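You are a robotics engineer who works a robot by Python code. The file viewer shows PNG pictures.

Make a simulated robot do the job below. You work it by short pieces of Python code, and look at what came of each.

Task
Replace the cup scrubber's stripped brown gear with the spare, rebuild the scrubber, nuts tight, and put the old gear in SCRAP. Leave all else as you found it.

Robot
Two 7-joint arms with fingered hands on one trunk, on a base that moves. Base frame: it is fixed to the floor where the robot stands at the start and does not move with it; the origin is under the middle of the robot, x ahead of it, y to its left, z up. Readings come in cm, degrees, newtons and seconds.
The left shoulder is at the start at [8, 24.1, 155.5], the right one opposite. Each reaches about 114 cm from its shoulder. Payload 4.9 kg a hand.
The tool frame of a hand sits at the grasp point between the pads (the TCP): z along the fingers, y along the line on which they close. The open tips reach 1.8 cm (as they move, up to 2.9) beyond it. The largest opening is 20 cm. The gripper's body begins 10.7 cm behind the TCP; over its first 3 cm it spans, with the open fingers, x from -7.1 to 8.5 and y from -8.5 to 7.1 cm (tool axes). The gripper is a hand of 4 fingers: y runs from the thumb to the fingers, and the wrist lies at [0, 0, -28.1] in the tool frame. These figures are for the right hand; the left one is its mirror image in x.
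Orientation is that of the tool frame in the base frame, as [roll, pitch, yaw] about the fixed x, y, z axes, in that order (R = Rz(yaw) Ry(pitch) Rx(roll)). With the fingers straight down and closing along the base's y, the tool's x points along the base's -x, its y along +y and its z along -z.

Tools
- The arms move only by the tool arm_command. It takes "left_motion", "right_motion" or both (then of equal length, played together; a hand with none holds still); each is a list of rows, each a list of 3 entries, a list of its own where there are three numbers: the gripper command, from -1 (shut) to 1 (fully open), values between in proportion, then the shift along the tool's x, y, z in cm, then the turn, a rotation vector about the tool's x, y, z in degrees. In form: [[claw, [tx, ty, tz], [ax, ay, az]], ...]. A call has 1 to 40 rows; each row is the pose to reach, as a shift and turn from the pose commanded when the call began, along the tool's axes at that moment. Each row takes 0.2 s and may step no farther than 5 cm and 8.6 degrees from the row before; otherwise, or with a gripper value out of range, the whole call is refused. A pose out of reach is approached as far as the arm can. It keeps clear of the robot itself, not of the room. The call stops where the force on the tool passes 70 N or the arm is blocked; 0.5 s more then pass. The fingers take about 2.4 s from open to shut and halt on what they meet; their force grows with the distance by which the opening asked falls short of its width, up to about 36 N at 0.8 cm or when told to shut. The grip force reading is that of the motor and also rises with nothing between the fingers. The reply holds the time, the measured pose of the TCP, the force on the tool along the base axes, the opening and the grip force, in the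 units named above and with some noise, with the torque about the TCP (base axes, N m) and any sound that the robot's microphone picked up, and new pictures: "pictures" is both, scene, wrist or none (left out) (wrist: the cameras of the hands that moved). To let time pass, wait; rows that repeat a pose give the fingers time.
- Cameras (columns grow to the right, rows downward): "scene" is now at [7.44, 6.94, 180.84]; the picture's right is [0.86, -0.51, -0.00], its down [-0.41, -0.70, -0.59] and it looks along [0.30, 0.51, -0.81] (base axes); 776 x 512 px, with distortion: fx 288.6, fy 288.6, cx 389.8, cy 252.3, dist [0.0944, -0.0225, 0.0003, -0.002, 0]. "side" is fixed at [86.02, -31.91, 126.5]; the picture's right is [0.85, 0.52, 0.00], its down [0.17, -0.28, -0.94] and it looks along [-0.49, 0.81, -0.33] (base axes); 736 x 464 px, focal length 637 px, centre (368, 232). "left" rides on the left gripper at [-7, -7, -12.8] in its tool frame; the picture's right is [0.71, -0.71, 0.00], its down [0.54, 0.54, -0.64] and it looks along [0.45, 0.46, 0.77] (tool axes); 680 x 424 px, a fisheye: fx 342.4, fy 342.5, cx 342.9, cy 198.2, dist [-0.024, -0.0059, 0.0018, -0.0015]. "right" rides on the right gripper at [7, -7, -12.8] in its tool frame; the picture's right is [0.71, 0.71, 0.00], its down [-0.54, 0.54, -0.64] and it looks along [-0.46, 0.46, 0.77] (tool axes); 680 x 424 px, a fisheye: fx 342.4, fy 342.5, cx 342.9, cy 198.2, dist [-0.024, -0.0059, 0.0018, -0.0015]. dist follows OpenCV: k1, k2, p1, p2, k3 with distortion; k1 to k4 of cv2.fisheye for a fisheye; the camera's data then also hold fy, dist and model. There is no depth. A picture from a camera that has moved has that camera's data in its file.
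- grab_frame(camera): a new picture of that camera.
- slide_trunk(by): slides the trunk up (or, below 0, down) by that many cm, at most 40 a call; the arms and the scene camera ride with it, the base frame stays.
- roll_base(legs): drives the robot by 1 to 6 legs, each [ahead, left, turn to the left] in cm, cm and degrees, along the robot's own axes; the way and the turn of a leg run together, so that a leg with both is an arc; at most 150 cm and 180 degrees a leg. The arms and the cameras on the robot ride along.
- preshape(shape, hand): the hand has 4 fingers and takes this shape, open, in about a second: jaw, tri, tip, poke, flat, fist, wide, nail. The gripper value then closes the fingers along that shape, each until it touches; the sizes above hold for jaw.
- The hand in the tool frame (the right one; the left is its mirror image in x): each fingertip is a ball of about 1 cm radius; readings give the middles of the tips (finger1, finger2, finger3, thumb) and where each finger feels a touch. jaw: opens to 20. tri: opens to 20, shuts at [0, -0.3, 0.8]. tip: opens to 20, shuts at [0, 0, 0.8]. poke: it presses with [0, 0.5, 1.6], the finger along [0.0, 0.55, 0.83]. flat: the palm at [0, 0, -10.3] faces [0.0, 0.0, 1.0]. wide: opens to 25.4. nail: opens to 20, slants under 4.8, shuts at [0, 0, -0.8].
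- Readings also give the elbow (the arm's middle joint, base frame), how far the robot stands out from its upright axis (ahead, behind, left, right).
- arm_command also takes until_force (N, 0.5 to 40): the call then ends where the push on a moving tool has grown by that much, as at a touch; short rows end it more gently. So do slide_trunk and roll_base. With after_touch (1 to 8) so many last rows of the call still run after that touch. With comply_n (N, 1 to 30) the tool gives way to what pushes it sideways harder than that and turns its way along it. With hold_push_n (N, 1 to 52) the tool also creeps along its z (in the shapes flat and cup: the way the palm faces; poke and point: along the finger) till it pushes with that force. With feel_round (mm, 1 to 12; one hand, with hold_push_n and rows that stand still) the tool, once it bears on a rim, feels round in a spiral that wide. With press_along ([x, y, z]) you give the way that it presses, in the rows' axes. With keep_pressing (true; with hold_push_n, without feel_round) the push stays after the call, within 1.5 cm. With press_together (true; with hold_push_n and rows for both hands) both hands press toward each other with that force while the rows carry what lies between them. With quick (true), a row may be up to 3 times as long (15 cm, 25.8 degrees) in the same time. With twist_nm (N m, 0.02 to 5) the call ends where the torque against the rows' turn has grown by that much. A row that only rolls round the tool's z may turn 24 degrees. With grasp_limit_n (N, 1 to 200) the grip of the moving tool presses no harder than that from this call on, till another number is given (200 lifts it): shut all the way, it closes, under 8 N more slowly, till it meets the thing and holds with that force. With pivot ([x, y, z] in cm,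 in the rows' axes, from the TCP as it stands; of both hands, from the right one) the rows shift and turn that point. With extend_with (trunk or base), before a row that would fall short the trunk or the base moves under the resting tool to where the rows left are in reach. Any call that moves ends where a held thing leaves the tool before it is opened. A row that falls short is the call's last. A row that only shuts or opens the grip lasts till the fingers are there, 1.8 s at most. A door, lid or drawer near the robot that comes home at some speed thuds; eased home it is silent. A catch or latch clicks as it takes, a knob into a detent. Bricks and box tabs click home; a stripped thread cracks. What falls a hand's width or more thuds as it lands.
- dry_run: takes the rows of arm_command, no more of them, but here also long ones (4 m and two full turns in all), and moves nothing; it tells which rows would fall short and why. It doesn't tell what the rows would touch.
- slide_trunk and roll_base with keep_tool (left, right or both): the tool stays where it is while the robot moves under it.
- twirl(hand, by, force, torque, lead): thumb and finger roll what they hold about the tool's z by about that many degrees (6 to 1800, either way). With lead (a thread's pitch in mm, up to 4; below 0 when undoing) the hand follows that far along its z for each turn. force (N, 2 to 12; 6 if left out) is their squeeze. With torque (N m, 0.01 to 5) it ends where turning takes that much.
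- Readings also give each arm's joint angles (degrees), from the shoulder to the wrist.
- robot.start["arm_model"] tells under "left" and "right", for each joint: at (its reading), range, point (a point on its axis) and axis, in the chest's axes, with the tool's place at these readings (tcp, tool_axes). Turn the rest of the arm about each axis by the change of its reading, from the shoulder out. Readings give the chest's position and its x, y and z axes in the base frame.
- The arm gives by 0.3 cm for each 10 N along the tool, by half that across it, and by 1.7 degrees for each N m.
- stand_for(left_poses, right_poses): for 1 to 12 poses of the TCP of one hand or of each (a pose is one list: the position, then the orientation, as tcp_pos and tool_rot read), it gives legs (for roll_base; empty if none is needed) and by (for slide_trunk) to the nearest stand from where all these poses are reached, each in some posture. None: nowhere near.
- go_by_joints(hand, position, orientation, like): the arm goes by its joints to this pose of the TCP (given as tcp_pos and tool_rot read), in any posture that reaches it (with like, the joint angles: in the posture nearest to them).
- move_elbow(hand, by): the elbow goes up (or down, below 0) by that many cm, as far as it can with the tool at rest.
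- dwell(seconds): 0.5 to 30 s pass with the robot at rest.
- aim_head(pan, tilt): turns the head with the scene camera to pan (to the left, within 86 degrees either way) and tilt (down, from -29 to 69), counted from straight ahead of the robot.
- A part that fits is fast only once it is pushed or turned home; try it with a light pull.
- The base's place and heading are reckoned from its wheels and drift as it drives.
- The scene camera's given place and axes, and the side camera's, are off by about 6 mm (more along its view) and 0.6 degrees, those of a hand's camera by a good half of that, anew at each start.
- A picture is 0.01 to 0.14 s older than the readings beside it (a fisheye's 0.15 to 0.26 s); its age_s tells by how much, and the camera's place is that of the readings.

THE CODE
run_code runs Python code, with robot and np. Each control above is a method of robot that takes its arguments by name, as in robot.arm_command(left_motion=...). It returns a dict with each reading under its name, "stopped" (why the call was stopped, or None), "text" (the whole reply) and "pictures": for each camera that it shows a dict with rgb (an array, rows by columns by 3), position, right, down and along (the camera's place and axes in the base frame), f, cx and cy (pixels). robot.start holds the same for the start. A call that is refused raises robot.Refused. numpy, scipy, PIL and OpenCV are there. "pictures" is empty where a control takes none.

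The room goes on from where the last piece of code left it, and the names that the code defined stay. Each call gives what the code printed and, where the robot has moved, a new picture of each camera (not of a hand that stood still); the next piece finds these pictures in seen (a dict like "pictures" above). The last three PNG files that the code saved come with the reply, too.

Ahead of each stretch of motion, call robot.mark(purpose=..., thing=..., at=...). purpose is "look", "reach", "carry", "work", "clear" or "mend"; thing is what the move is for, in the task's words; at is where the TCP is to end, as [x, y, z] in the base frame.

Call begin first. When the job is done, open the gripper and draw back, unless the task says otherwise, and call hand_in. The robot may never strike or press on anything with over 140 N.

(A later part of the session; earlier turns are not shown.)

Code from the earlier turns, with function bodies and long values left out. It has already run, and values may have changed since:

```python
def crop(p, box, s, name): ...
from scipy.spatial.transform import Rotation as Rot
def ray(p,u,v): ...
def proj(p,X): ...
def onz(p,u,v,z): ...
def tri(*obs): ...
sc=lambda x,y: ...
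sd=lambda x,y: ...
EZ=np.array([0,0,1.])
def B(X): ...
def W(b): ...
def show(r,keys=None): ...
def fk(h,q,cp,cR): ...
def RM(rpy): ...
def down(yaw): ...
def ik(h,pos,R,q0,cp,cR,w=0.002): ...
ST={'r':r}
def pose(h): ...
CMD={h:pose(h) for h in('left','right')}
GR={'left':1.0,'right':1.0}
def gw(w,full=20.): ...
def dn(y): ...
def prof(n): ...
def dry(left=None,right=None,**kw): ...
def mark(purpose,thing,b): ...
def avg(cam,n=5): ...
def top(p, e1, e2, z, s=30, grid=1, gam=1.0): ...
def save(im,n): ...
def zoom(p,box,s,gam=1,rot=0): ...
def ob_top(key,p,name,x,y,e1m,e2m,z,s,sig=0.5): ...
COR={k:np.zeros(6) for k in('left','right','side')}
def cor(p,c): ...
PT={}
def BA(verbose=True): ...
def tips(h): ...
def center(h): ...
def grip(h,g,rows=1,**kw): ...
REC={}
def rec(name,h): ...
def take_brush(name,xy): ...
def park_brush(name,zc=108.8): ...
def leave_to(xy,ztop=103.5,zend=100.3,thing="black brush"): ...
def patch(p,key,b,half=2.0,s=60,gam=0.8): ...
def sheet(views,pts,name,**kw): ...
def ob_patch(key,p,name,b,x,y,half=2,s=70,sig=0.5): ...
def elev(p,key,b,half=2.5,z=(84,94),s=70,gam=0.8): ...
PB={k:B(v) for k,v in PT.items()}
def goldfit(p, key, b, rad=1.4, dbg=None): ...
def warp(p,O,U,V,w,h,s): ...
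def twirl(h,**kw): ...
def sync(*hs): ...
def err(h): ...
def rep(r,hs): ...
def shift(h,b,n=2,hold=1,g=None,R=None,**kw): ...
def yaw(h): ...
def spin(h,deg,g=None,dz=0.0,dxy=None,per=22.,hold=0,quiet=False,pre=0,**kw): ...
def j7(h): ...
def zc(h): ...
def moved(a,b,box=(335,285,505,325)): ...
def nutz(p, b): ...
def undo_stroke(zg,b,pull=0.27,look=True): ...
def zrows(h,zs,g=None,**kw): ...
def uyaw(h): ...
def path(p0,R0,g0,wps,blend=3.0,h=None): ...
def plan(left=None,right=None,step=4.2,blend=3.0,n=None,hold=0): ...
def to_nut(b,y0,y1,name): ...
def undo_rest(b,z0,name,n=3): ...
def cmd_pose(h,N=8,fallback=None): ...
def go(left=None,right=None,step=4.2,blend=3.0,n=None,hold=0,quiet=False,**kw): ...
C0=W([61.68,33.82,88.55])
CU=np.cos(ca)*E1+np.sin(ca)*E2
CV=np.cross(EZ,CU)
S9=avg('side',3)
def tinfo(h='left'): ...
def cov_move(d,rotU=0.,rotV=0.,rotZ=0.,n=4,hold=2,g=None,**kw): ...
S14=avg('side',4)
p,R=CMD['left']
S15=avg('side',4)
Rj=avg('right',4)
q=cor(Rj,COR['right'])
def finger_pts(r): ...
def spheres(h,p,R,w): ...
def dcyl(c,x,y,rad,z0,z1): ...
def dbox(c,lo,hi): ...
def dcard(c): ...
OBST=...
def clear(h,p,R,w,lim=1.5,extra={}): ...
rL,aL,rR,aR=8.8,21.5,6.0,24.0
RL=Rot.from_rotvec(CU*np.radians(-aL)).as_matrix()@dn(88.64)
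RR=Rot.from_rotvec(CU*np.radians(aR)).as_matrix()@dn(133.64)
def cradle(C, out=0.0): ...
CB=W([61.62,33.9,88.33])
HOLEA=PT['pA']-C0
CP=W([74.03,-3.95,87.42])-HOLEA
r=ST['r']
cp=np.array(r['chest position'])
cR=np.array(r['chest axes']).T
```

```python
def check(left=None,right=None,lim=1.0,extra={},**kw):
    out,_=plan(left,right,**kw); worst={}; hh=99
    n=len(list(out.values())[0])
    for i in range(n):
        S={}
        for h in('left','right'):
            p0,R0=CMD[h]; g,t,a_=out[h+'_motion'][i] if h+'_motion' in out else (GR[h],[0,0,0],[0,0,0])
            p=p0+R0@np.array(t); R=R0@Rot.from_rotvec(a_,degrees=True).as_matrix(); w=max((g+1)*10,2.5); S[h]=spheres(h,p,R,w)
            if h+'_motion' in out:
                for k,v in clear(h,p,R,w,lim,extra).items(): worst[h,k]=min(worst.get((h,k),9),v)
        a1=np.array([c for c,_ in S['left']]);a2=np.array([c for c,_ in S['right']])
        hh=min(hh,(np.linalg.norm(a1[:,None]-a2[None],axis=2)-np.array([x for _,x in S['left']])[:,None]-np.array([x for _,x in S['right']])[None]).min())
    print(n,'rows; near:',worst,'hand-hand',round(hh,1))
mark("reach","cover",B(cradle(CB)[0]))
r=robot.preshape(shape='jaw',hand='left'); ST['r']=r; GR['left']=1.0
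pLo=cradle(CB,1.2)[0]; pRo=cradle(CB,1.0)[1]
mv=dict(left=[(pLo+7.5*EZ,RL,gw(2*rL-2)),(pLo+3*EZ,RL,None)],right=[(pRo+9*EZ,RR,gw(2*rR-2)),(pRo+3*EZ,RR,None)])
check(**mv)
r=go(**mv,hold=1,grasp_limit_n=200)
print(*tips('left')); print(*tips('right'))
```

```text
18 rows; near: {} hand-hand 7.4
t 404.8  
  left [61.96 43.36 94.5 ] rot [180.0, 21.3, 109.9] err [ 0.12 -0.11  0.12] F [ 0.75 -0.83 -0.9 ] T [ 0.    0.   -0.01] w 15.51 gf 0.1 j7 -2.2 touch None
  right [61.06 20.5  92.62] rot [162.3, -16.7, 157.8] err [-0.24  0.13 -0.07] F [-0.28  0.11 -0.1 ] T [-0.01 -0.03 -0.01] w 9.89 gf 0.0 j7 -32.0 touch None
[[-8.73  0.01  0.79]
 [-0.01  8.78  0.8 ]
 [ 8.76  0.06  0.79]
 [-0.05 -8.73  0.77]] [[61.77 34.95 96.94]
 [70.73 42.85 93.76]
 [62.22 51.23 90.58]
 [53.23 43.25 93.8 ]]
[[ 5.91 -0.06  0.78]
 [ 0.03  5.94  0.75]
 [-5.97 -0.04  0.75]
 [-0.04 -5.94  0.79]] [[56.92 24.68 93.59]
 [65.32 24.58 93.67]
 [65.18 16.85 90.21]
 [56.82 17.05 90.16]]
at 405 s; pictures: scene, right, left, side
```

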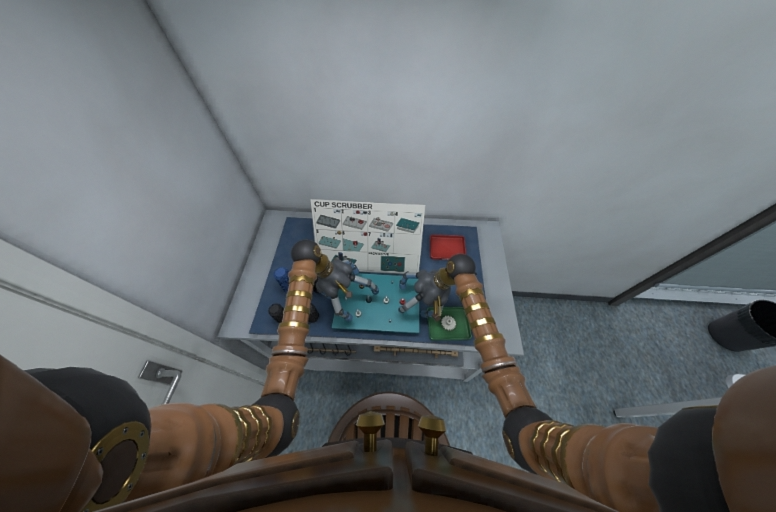

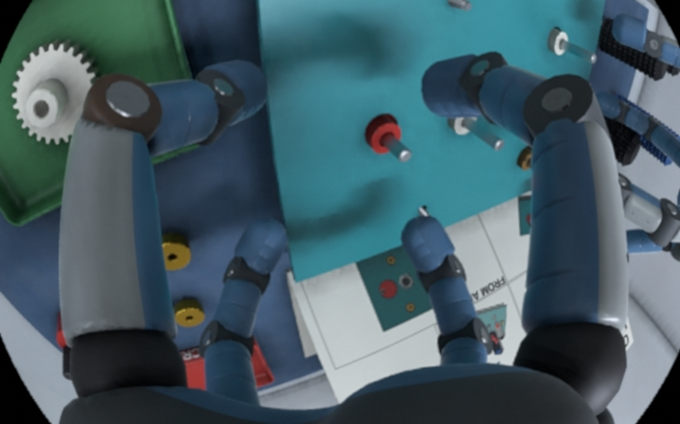

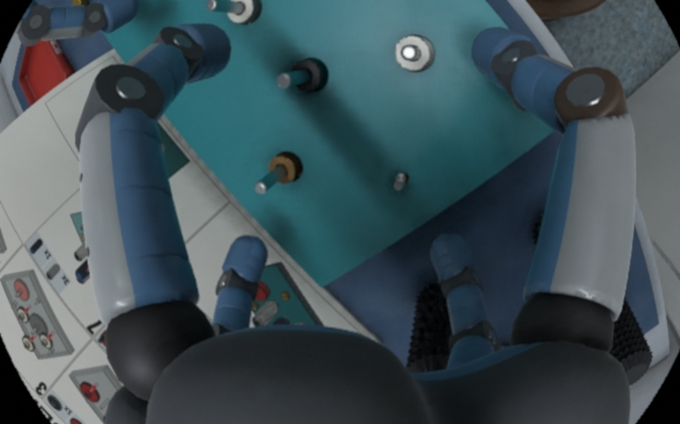

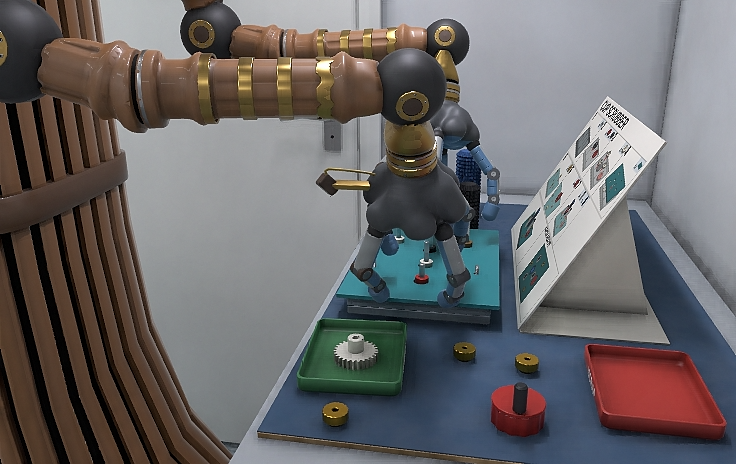

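```python
def both(C,outL,outR,R=None,**kw):
    return dict(left=[(cradle(C,outL)[0],RL,None)],right=[(cradle(C,outR)[1],RR,None)])
r=go(**both(CB,1.15,1.1),n=8,until_force=3)
if not r['stopped']:
    r=go(**both(CB,0,0),n=5,hold=2)
    tinfo('left'); tinfo('right')
S16=avg('side',3); save(zoom(S16,(325,225,525,340),6,0.8),'a.png')
```

```text
t 406.8  
  left [61.86 43.51 91.36] rot [180.0, 21.3, 109.9] err [ 0.02  0.09 -0.02] F [ 0.26  0.11 -0.1 ] T [-0.03  0.    0.  ] w 15.51 gf 0.0 j7 -3.9 touch None
  right [61.24 20.26 89.74] rot [162.3, -16.7, 157.8] err [-0.05 -0.02  0.05] F [ 0.2   0.78 -0.2 ] T [-0.06 -0.03 -0.02] w 9.89 gf 0.0 j7 -36.5 touch None
t 409.2  
  left [61.83 42.34 91.48] rot [180.0, 21.3, 109.9] err [0.02 0.07 0.1 ] F [ 0.13  0.41 -0.04] T [-0.02 -0.02  0.  ] w 15.52 gf 0.1 j7 -2.6 touch None
  right [61.32 21.32 89.71] rot [162.3, -16.7, 157.9] err [ 0.   -0.05  0.02] F [ 0.37 -0.59 -0.58] T [-0.01 -0.01  0.02] w 9.94 gf 0.0 j7 -37.4 touch [None, None, None, [0.51, -5.49, 0.17]]
  tips [[-8.73, 0.01, 0.79], [-0.01, 8.78, 0.8], [8.76, 0.06, 0.79], [-0.05, -8.73, 0.77]]
  touch world []
  tips [[5.91, -0.06, 0.78], [0.03, 5.94, 0.75], [-5.97, -0.04, 0.75], [-0.01, -6.05, 0.84]]
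  touch world [None, None, None, [57.03, 18.26, 88.1]]
at 409 s; pictures: scene, right, left, side, a.png
```

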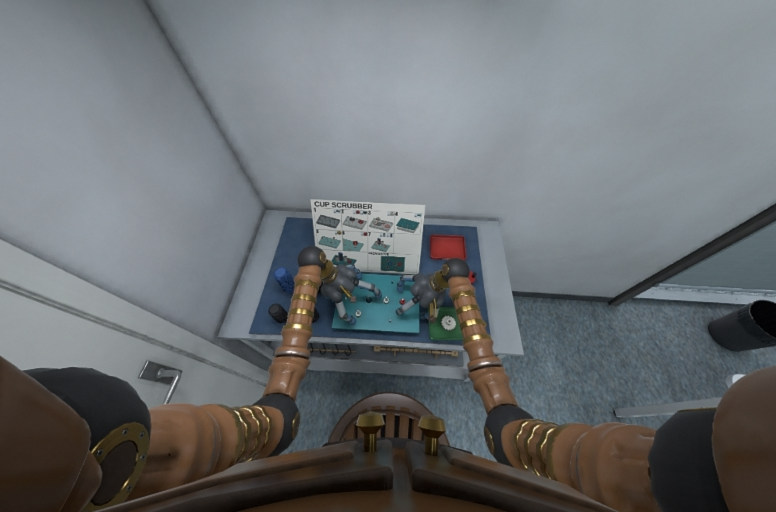

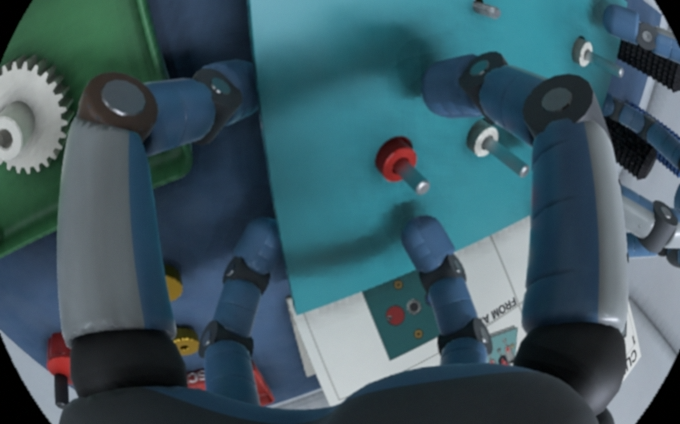

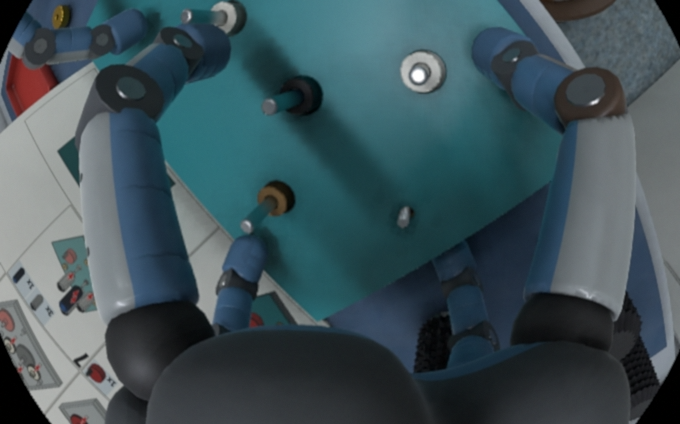

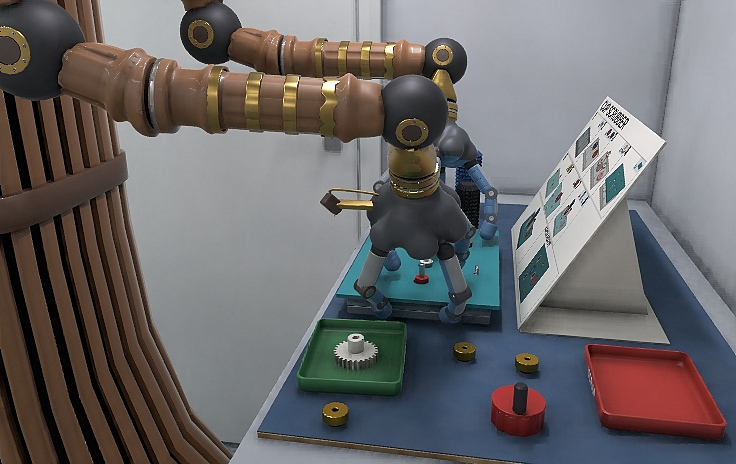

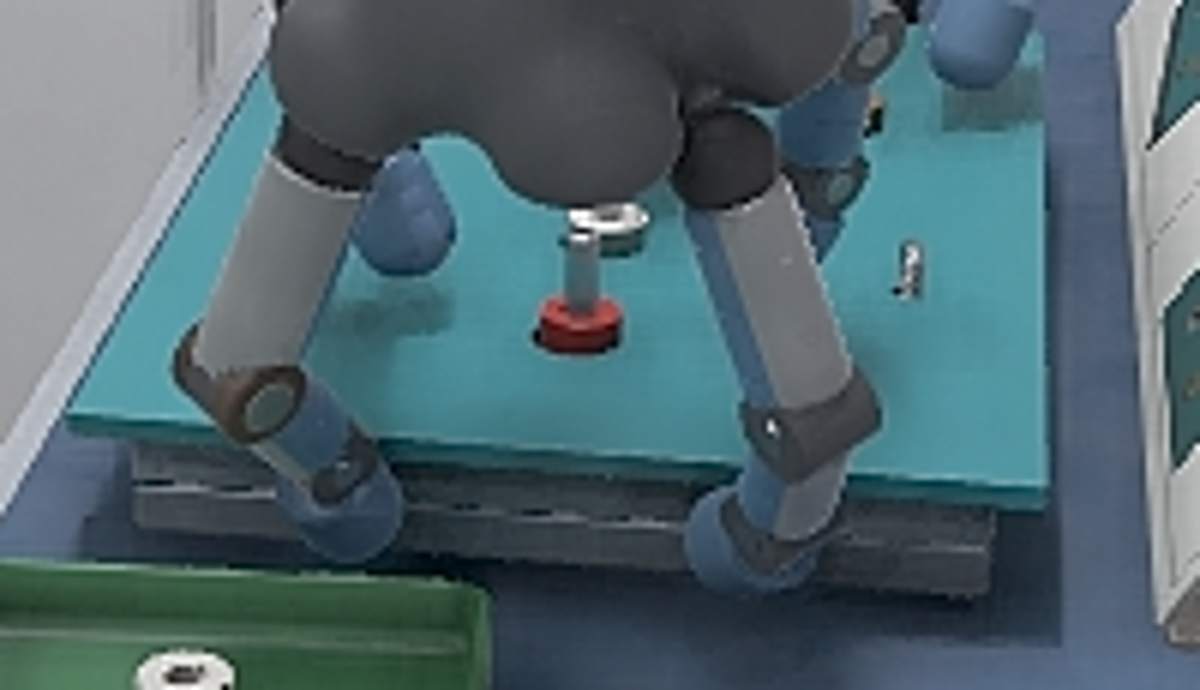

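```python
RefL=avg('left',4); RefR=avg('right',4)
mark("work","cover",B(cradle(CB+EZ)[0]))
r=go(**both(CB+0.1*EZ,-0.45,-0.3),n=3,hold=2); tinfo('left'); tinfo('right')
r=go(**both(CB+1.0*EZ,-0.45,-0.3),n=5,hold=2); tinfo('left'); tinfo('right')
S17=avg('side',3); save(zoom(S17,(325,215,525,340),6,0.8),'a.png')
```

```text
t 410.7  
  left [61.84 41.82 91.46] rot [-179.9, 21.4, 109.9] err [ 0.03  0.   -0.02] F [ 0.03  2.77 -1.77] T [-0.04  0.01  0.03] w 15.73 gf 0.1 j7 -2.0 touch [None, None, [8.42, 0.02, 0.31], None]
  right [61.34 21.45 89.79] rot [162.3, -16.7, 157.8] err [ 0.01 -0.22  0.  ] F [-0.3  -3.79 -2.03] T [ 0.03 -0.04  0.08] w 9.99 gf 0.1 j7 -37.5 touch [None, None, [-5.64, 0.47, 0.23], [0.55, -5.71, 0.22]]
  tips [[-8.73, 0.01, 0.79], [-0.01, 8.78, 0.8], [9.01, 0.01, 0.85], [-0.05, -8.73, 0.77]]
  touch world [None, None, [62.05, 49.55, 88.1], None]
  tips [[5.91, -0.06, 0.78], [0.03, 5.94, 0.75], [-5.97, -0.04, 0.75], [0.03, -6.12, 0.79]]
  touch world [None, None, [65.6, 18.12, 88.1], [56.86, 18.3, 88.08]]
t 412.4  
  left [61.87 41.9  92.39] rot [-179.9, 21.3, 109.9] err [0.06 0.08 0.01] F [ 0.21  5.72 -2.23] T [ 0.04 -0.05 -0.01] w 15.67 gf 0.1 j7 -1.4 touch [None, None, [8.14, 0.04, 0.34], None]
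  right [61.38 21.37 90.65] rot [162.3, -16.8, 157.9] err [ 0.05 -0.3  -0.04] F [-0.8  -5.62 -2.27] T [-0.05  0.04  0.11] w 9.95 gf 0.1 j7 -35.8 touch [None, None, [-5.72, 0.46, 0.14], [0.44, -5.65, 0.02]]
  tips [[-8.73, 0.01, 0.79], [-0.01, 8.78, 0.8], [8.74, 0.04, 0.78], [-0.05, -8.73, 0.77]]
  touch world [None, None, [62.09, 49.36, 89.12], None]
  tips [[5.91, -0.06, 0.78], [0.03, 5.94, 0.75], [-5.97, -0.04, 0.75], [-0.02, -5.99, 0.79]]
  touch world [None, None, [65.69, 17.96, 89.0], [57.01, 18.1, 89.11]]
at 412 s; pictures: scene, right, left, side, a.png
```

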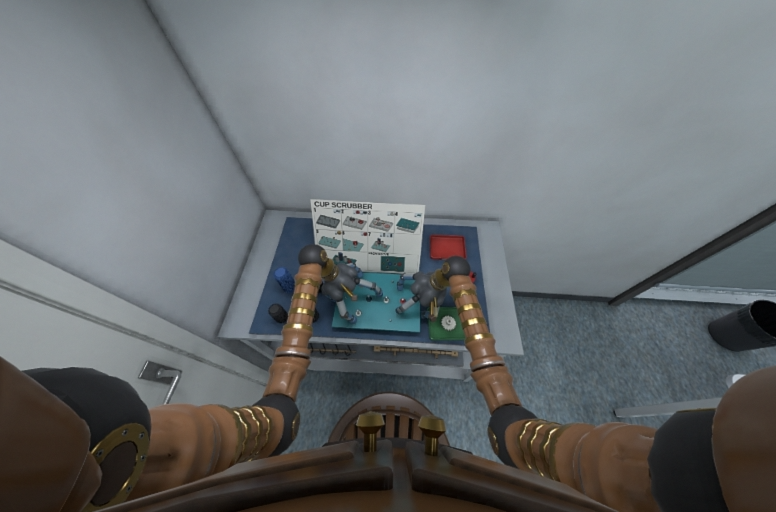

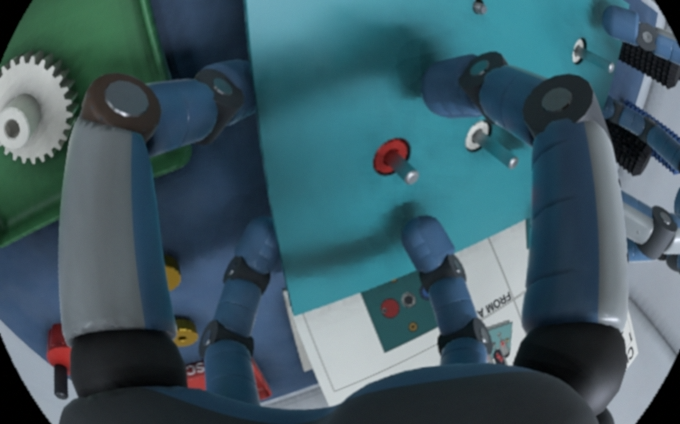

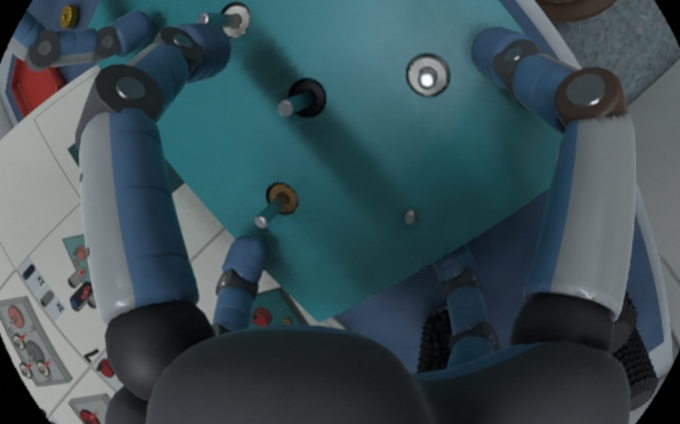

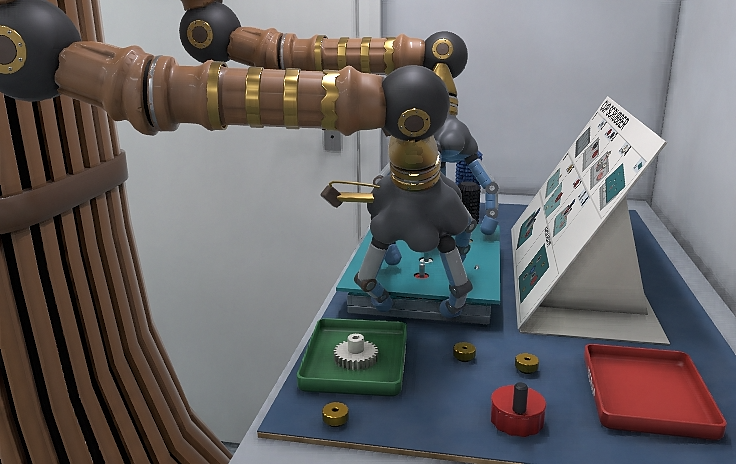

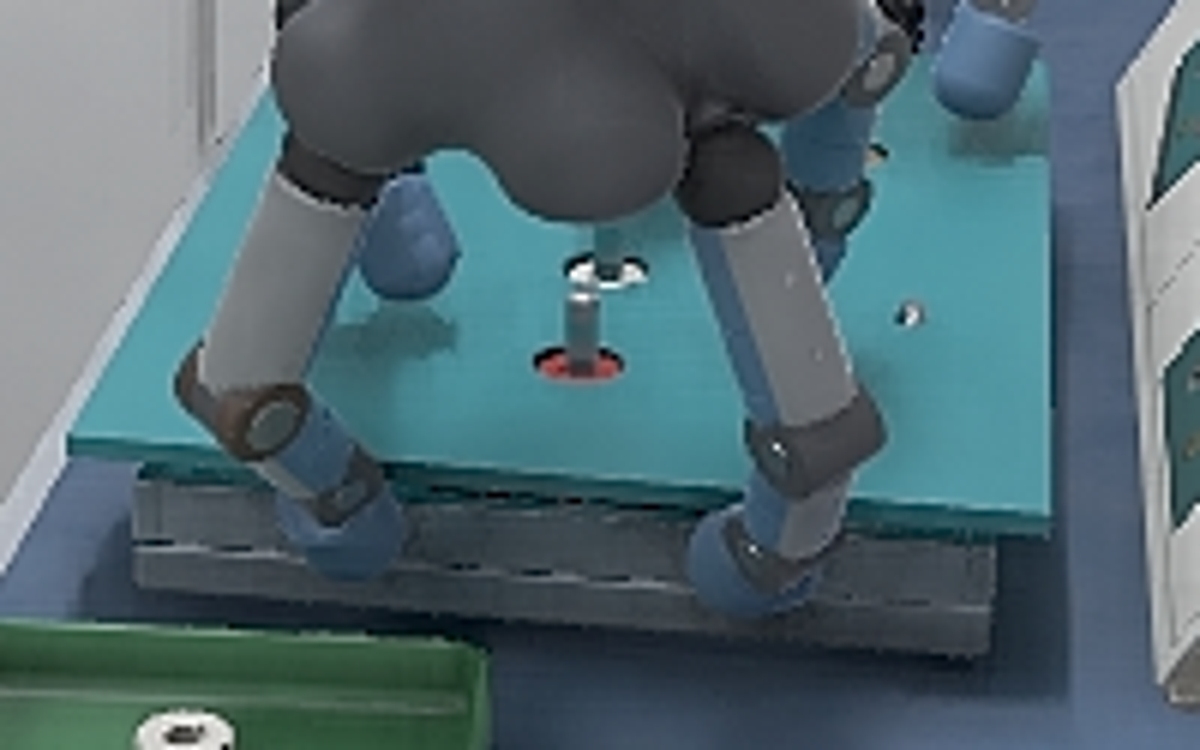

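```python
CovL1=avg('left',4); CovR1=avg('right',4); CovS1=avg('side',4); Cov1=dict(left=pose('left'),right=pose('right'))
OL,OR=-0.5,-0.35
mark("carry","cover",B(cradle(CB+8*EZ)[0]))
r=go(**both(CB+8.2*EZ,OL,OR),step=1.0,hold=2); tinfo('left'); tinfo('right')
CovL2=avg('left',4); CovR2=avg('right',4); S18=avg('side',4); Cov2=dict(left=pose('left'),right=pose('right'))
save(zoom(S18,(320,170,530,340),6,0.7),'a.png')
```

```text
t 415.0  
  left [61.77 41.99 99.62] rot [-179.9, 21.3, 109.9] err [-0.03  0.22  0.04] F [ 0.46  5.4  -2.33] T [ 0.04  0.02 -0.04] w 15.65 gf 0.0 j7 2.1 touch [None, None, [8.21, -0.08, 0.18], None]
  right [61.23 21.51 98.01] rot [162.5, -16.7, 157.9] err [-0.11 -0.21  0.12] F [-0.52 -5.76 -1.7 ] T [-0.03  0.03  0.08] w 9.96 gf 0.1 j7 -28.5 touch [None, None, [-5.66, 0.55, 0.19], [0.56, -5.7, -0.05]]
  tips [[-8.73, 0.01, 0.79], [-0.01, 8.78, 0.8], [8.74, 0.04, 0.78], [-0.05, -8.73, 0.77]]
  touch world [None, None, [61.88, 49.57, 96.47], None]
  tips [[5.91, -0.06, 0.78], [0.03, 5.94, 0.75], [-5.85, -0.02, 0.82], [-0.02, -5.99, 0.79]]
  touch world [None, None, [65.56, 18.21, 96.37], [56.74, 18.25, 96.57]]
at 415 s; pictures: scene, right, left, side, a.png
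```

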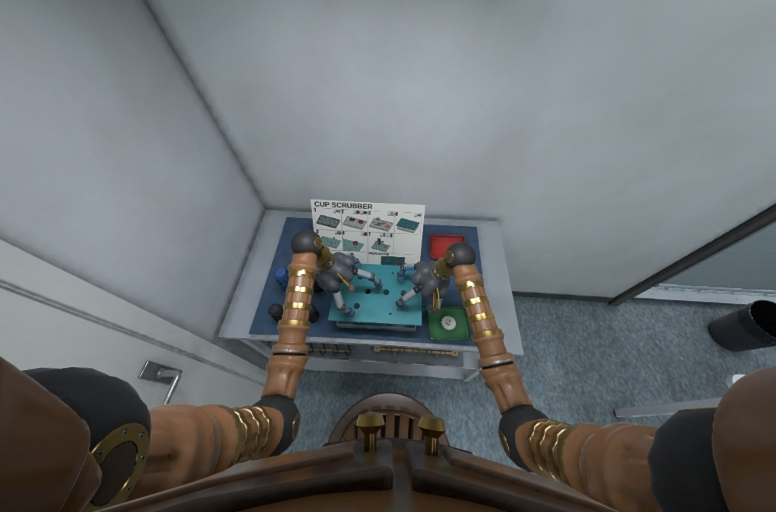

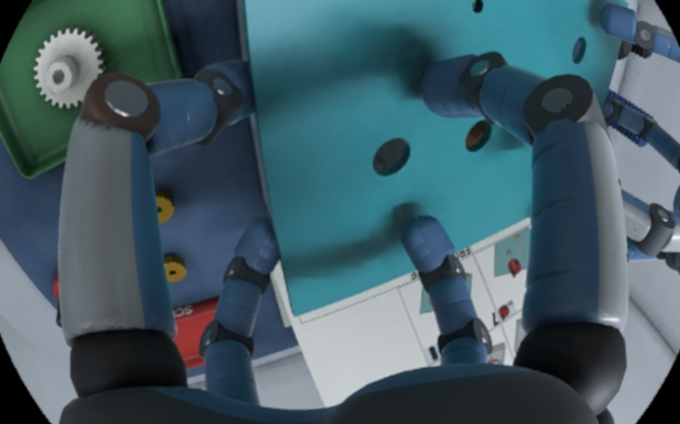

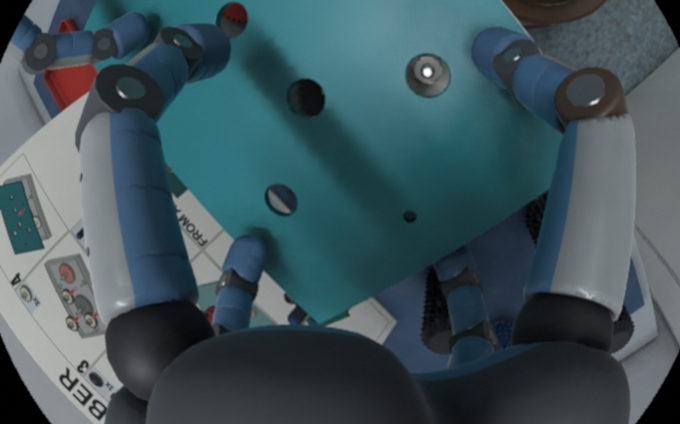

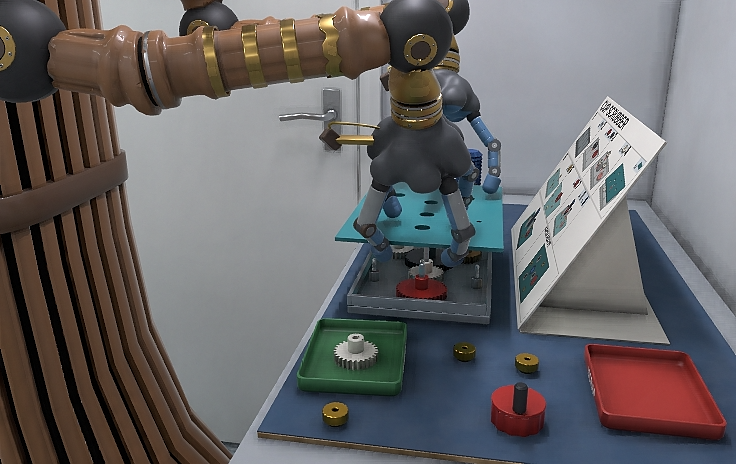

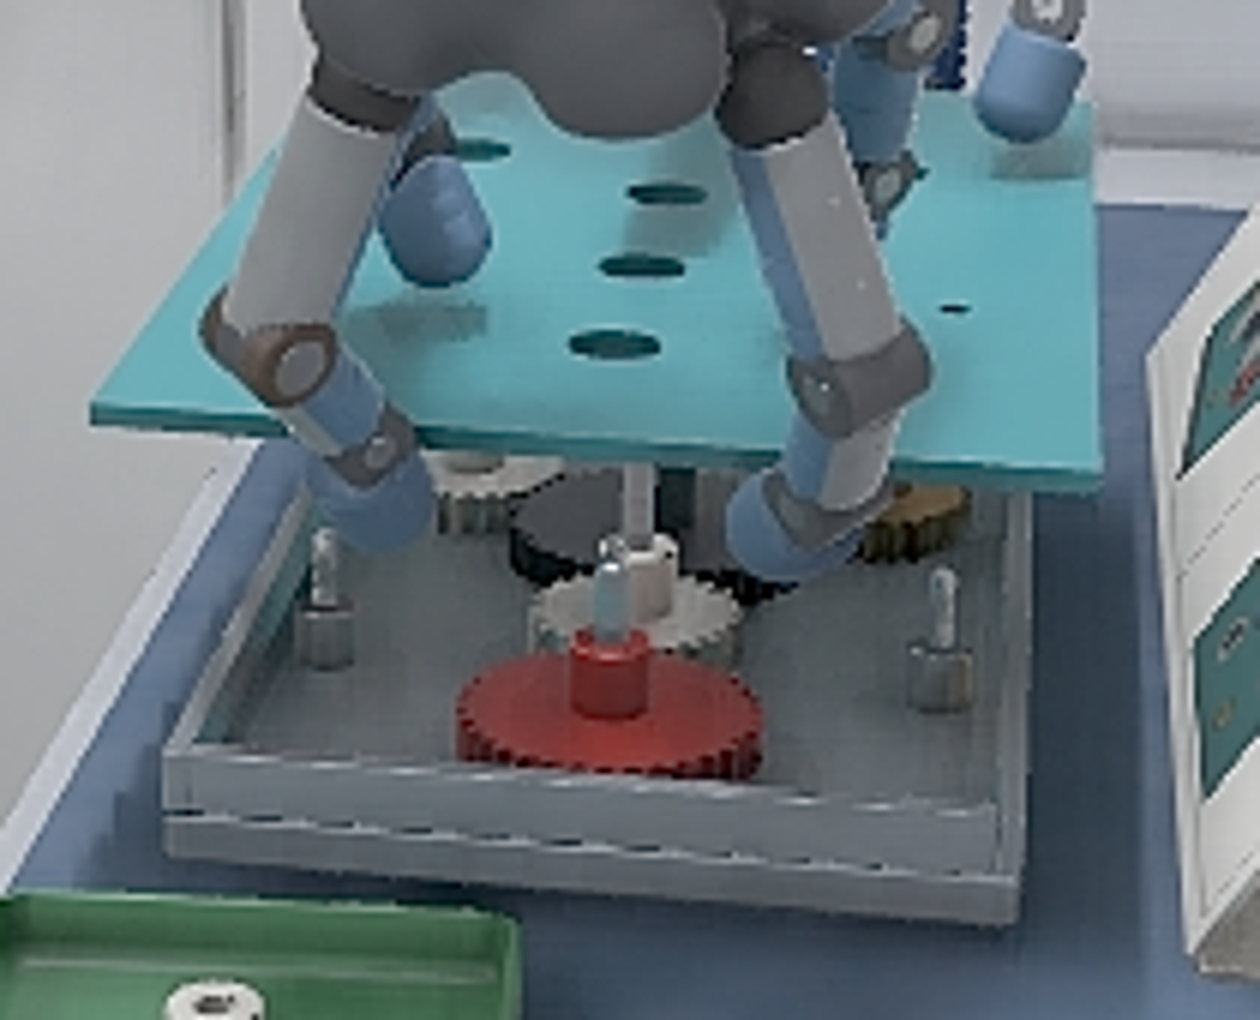

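```python
def cpath(Cs,oL=None,oR=None):
    oL=OL if oL is None else oL; oR=OR if oR is None else oR
    return dict(left=[(cradle(C,oL)[0],RL,None) for C in Cs],right=[(cradle(C,oR)[1],RR,None) for C in Cs])
OL,OR=-0.55,-0.4
CP=CB+W([12.43,-34.68,0]); CP[2]=87.6
mv=cpath([CB+W([3,-20,8.2]),CB+W([6,-33.5,7.6]),CP+4.2*EZ])
check(**mv,step=2.2); dry(**mv,step=2.2)
```

```text
23 rows; near: {} hand-hand 6.3
23 rows; every row is in reach
left fingertips at the last pose, as now bent (base frame): [[69.5, 25.6, 97.4], [75.0, 36.2, 94.1], [63.9, 40.9, 90.9], [58.5, 30.3, 94.1]]
right fingertips at the last pose, as now bent (base frame): [[68.1, 17.2, 94.1], [75.9, 20.1, 94.2], [78.5, 12.9, 90.7], [70.6, 10.0, 90.7]]
at 415 s; pictures: scene, side
```

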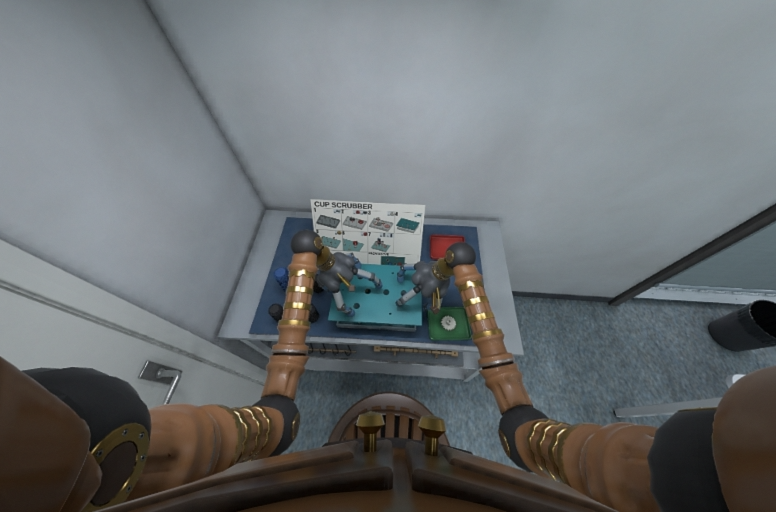

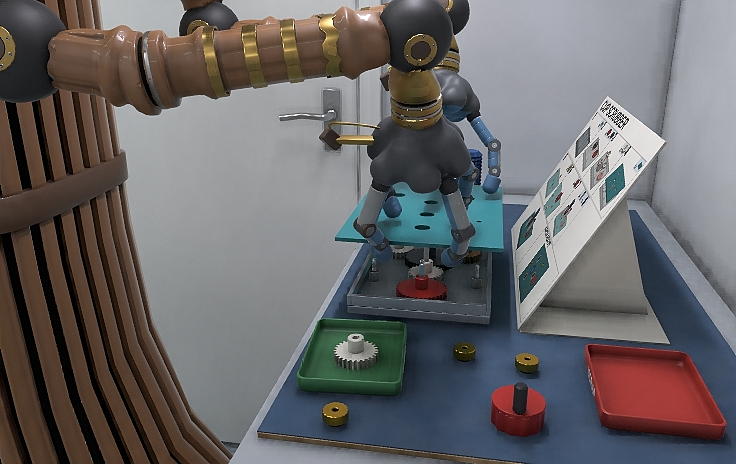

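```python
mark("carry","cover",B(cradle(CP)[0]))
r=go(**mv,step=1.6,hold=2); tinfo('left'); tinfo('right')
PL=avg('left',4); PR=avg('right',4); S19=avg('side',4)
save(np.hstack([zoom(p,(180,0,480,300),2.5) for p in(CovL2,PL)]),'a.png')
```

```text
t 421.6  
  left [74.19  7.1  94.69] rot [-179.8, 21.3, 109.9] err [-0.05  0.05 -0.16] F [ 1.16  5.7  -2.06] T [ 0.04 -0.04 -0.05] w 15.69 gf 0.1 j7 29.2 touch [None, None, [8.2, -0.09, 0.11], None]
  right [ 73.66 -13.33  93.1 ] rot [162.5, -16.7, 157.9] err [-0.1  -0.42 -0.06] F [-0.58 -6.04 -2.47] T [-0.01  0.03  0.13] w 10.03 gf 0.3 j7 -55.1 touch [None, None, [-5.8, 0.5, -0.12], [0.51, -5.68, -0.08]]
  tips [[-8.73, 0.01, 0.79], [-0.01, 8.78, 0.8], [8.74, 0.04, 0.78], [-0.05, -8.73, 0.77]]
  touch world [None, None, [74.28, 14.7, 91.61], None]
  tips [[5.91, -0.06, 0.78], [0.03, 5.94, 0.75], [-5.96, 0.03, 0.86], [-0.02, -5.99, 0.79]]
  touch world [None, None, [78.05, -16.88, 91.69], [69.23, -16.62, 91.68]]
at 422 s; pictures: scene, right, left, side, a.png
```

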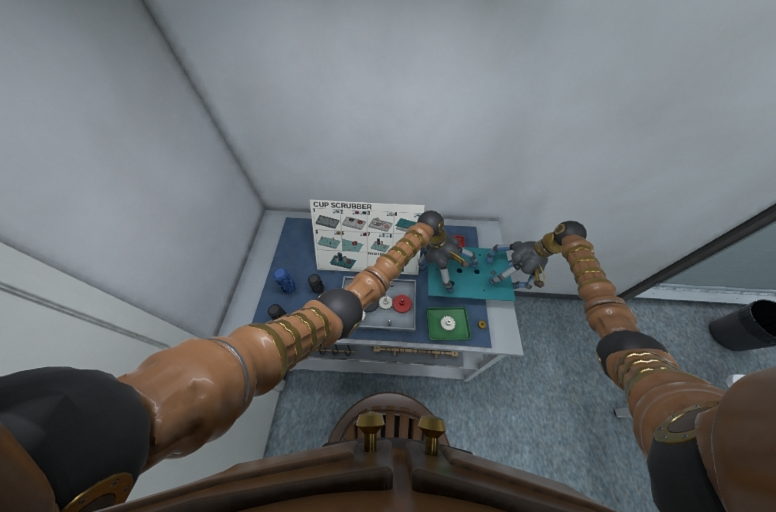

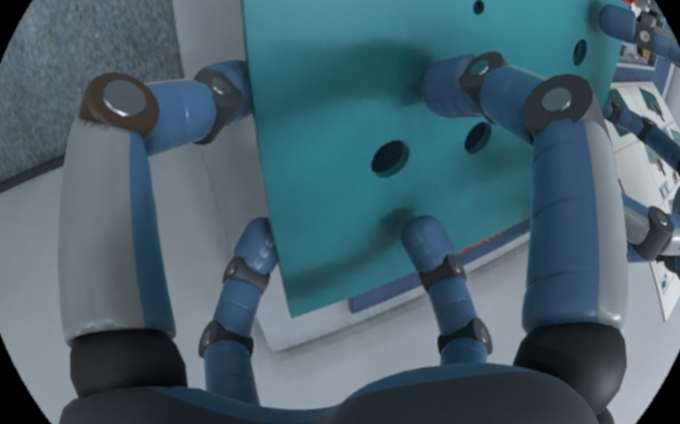

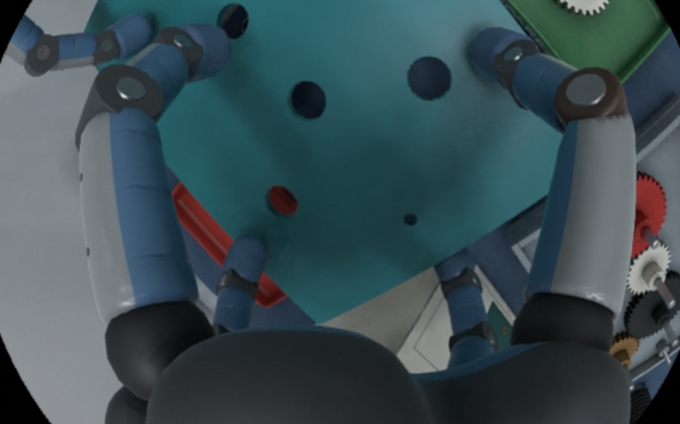

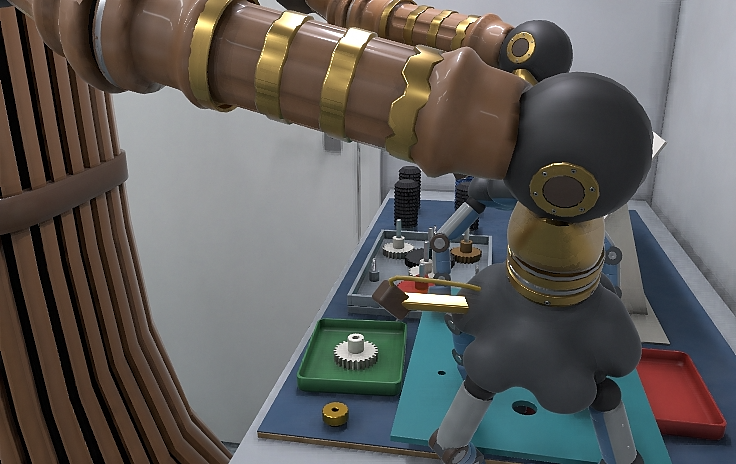

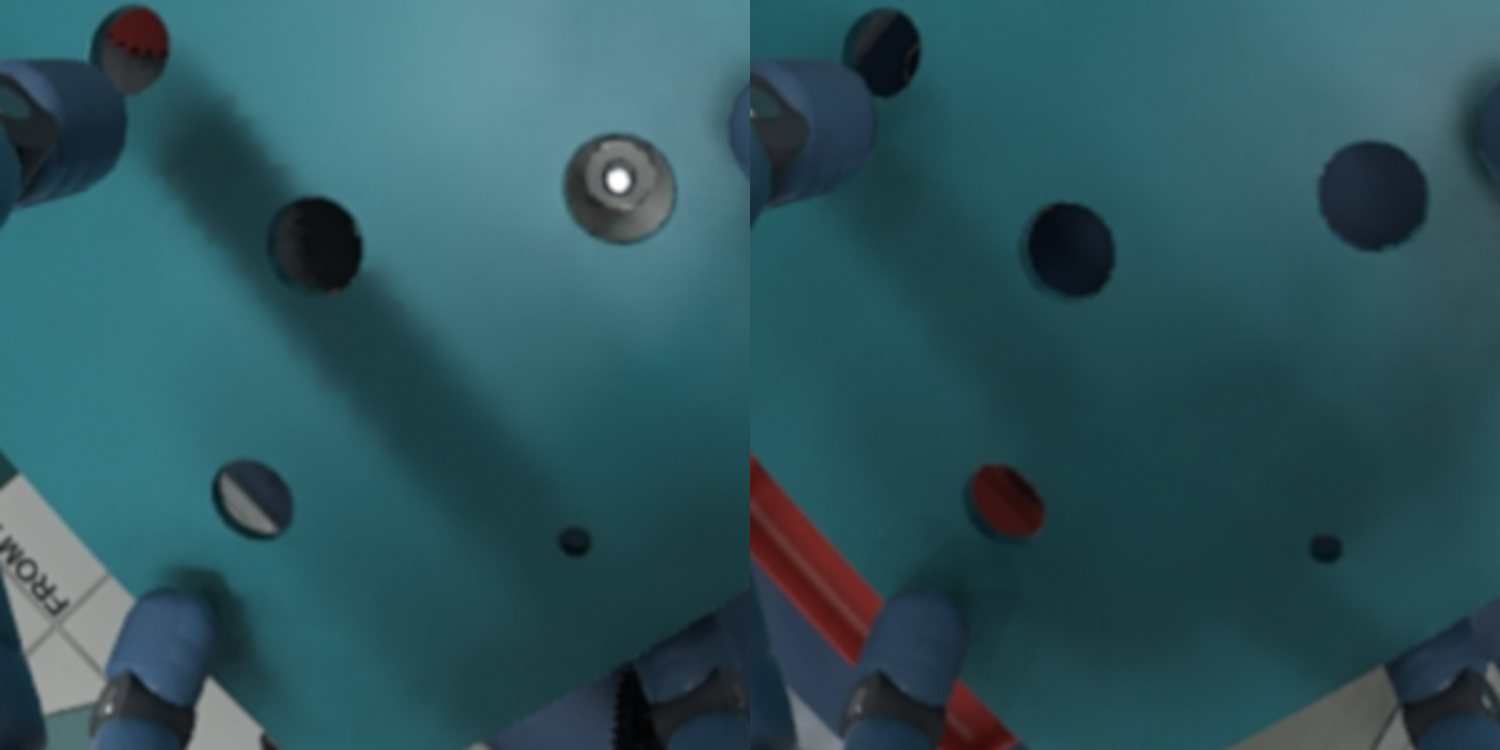

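```python
print('seated reference'); 
save(np.vstack([np.hstack([patch(RefL,'left',[61.6,30.73,88.75],s=80),patch(RefR,'right',[61.6,30.73,88.75],s=80),patch(CovL2,'left',[61.6,30.73,97.05],s=80),patch(CovR2,'right',[61.6,30.73,97.05],s=80)]),
 np.hstack([patch(PL,'left',[74.03,-3.95,92.25],s=80,gam=.6),patch(PR,'right',[74.03,-3.95,92.25],s=80,gam=.6),patch(PL,'left',[74.03,-3.95,90.4],s=80,gam=.5),patch(S15,'side',[74.03,-3.95,90.4],s=80)])]),'a.png')
```

```text
seated reference
at 422 s; pictures: a.png
```

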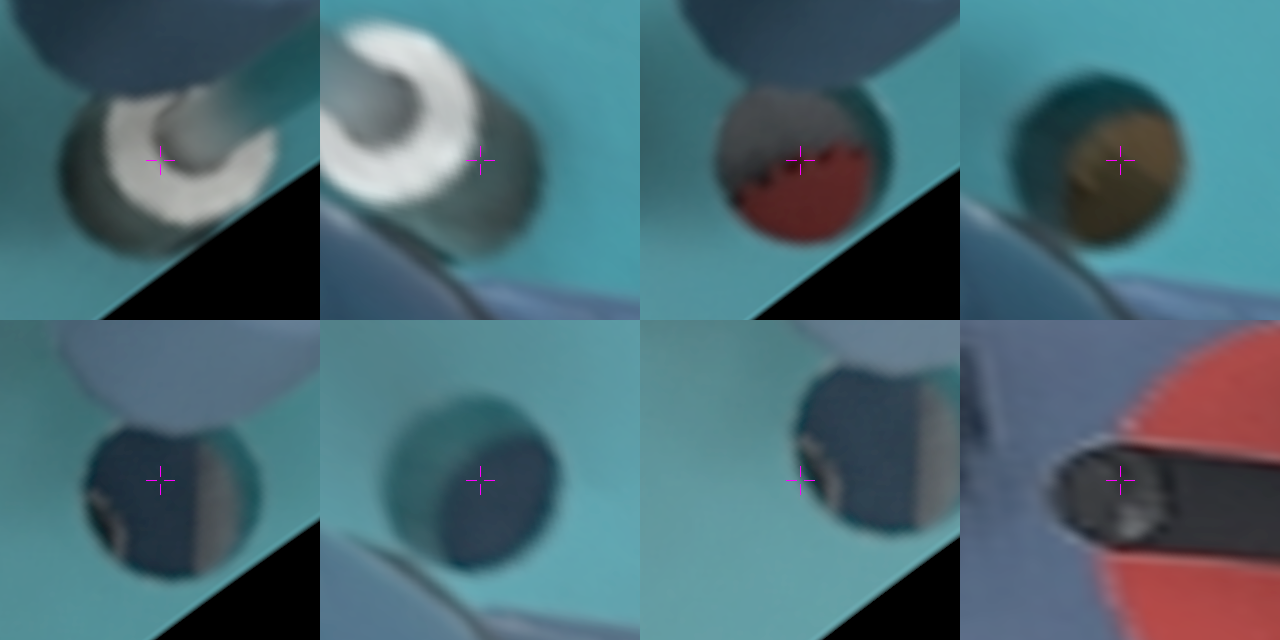

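```python
CP=CP+W([-0.05,0.25,0])
mark("carry","cover",B(cradle(CP)[0]))
r=go(**cpath([CP+3.4*EZ,CP+0.5*EZ]),n=10,blend=0.3,until_force=4)
if not r['stopped']:
    r=go(**cpath([CP-0.15*EZ]),n=6,hold=2,until_force=3.5); tinfo('left'); tinfo('right')
```

```text
t 424.0  
  left [74.21  7.32 91.03] rot [-180.0, 21.3, 109.9] err [ 0.02  0.03 -0.12] F [-0.21  4.7  -2.6 ] T [ 0.    0.   -0.08] w 15.58 gf 0.1 j7 26.1 touch [None, None, [8.16, -0.03, -0.04], None]
  right [ 73.67 -12.95  89.46] rot [162.5, -16.7, 157.9] err [-0.05 -0.3   0.  ] F [-1.29 -5.51 -2.6 ] T [ 0.01 -0.04  0.08] w 9.97 gf 0.1 j7 -58.9 touch [None, None, [-5.86, 0.53, -0.03], [0.5, -5.68, -0.17]]
t 425.9  
  left [74.36  7.2  90.42] rot [-180.0, 21.3, 109.9] err [ 0.17 -0.09 -0.08] F [ 0.3   4.36 -1.79] T [ 0.02 -0.02 -0.04] w 15.59 gf 0.3 j7 25.5 touch [None, None, [8.04, 0.01, -0.03], None]
  right [ 73.46 -13.05  88.75] rot [162.5, -16.8, 157.9] err [-0.25 -0.39 -0.06] F [-0.47 -4.11 -1.23] T [-0.01 -0.02  0.15] w 9.97 gf 0.1 j7 -60.0 touch [None, None, [-5.96, 0.65, -0.37], [0.47, -5.75, -0.32]]
  tips [[-8.73, 0.01, 0.79], [-0.01, 8.78, 0.8], [8.65, 0.02, 0.85], [-0.05, -8.73, 0.77]]
  touch world [None, None, [74.55, 14.7, 87.53], None]
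  tips [[5.91, -0.06, 0.78], [0.03, 5.94, 0.75], [-5.97, 0.05, 0.8], [-0.08, -5.92, 0.87]]
  touch world [None, None, [78.07, -16.7, 87.55], [69.0, -16.51, 87.52]]
at 426 s; pictures: scene, right, left, side
```

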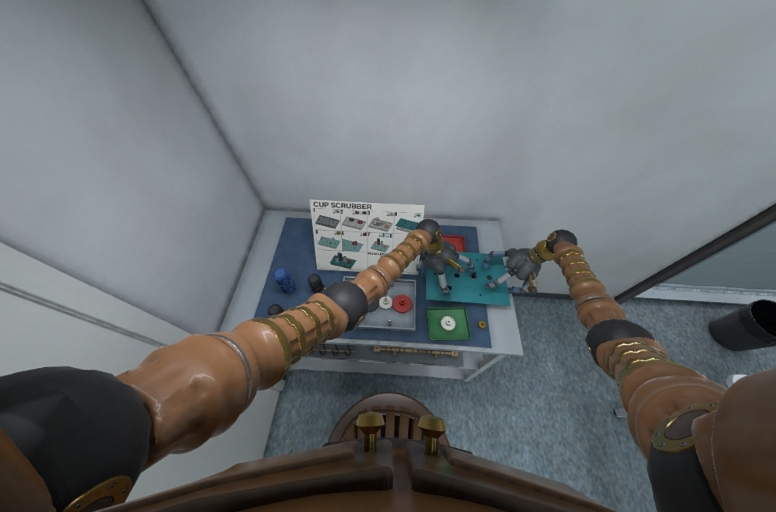

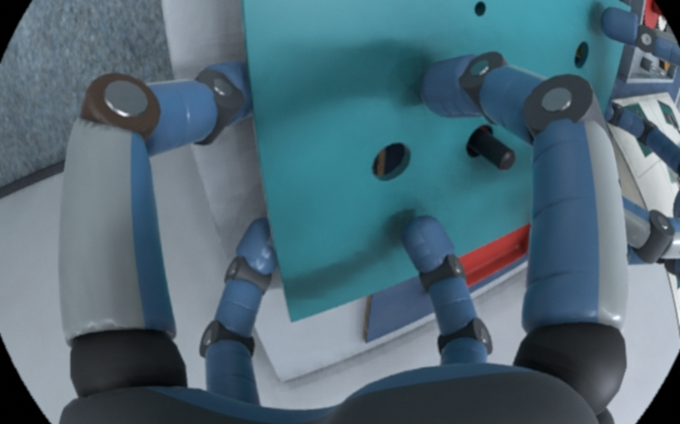

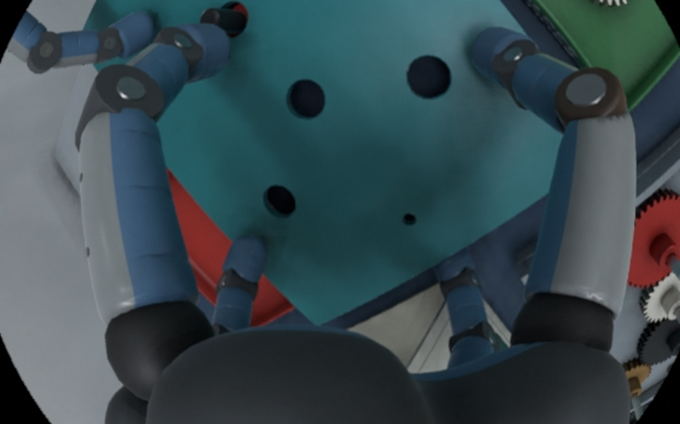

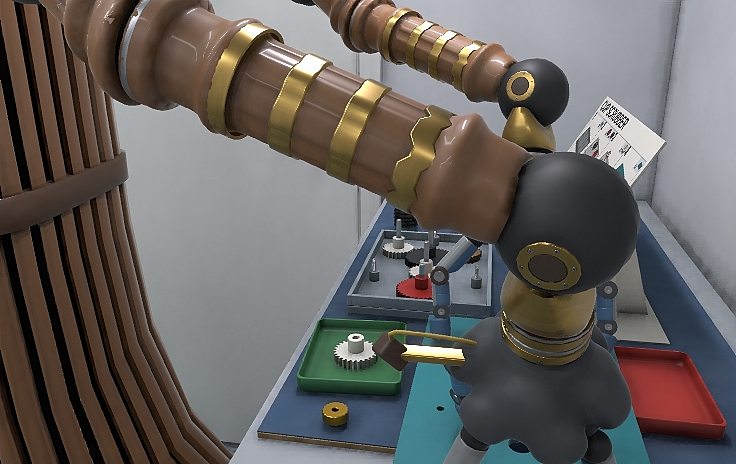

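```python
CPset=CP-0.15*EZ
mark("clear","cover",B(cradle(CPset,1.1)[0]))
r=go(**cpath([CPset],1.1,1.1),n=8,hold=2)
PL2=avg('left',3); PR2=avg('right',3)
```

```text
t 428.7  
  left [74.18  8.93 90.48] rot [179.9, 21.4, 109.9] err [-0.04 -0.01 -0.02] F [ 0.15 -0.12  0.15] T [-0.02 -0.   -0.02] w 15.6 gf 0.0 j7 24.9 touch None
  right [ 73.69 -14.1   88.87] rot [162.5, -16.7, 157.7] err [0.01 0.05 0.06] F [0.05 0.16 0.07] T [-0.02  0.03  0.  ] w 9.93 gf 0.1 j7 -61.3 touch None
at 429 s; pictures: scene, right, left, side
```

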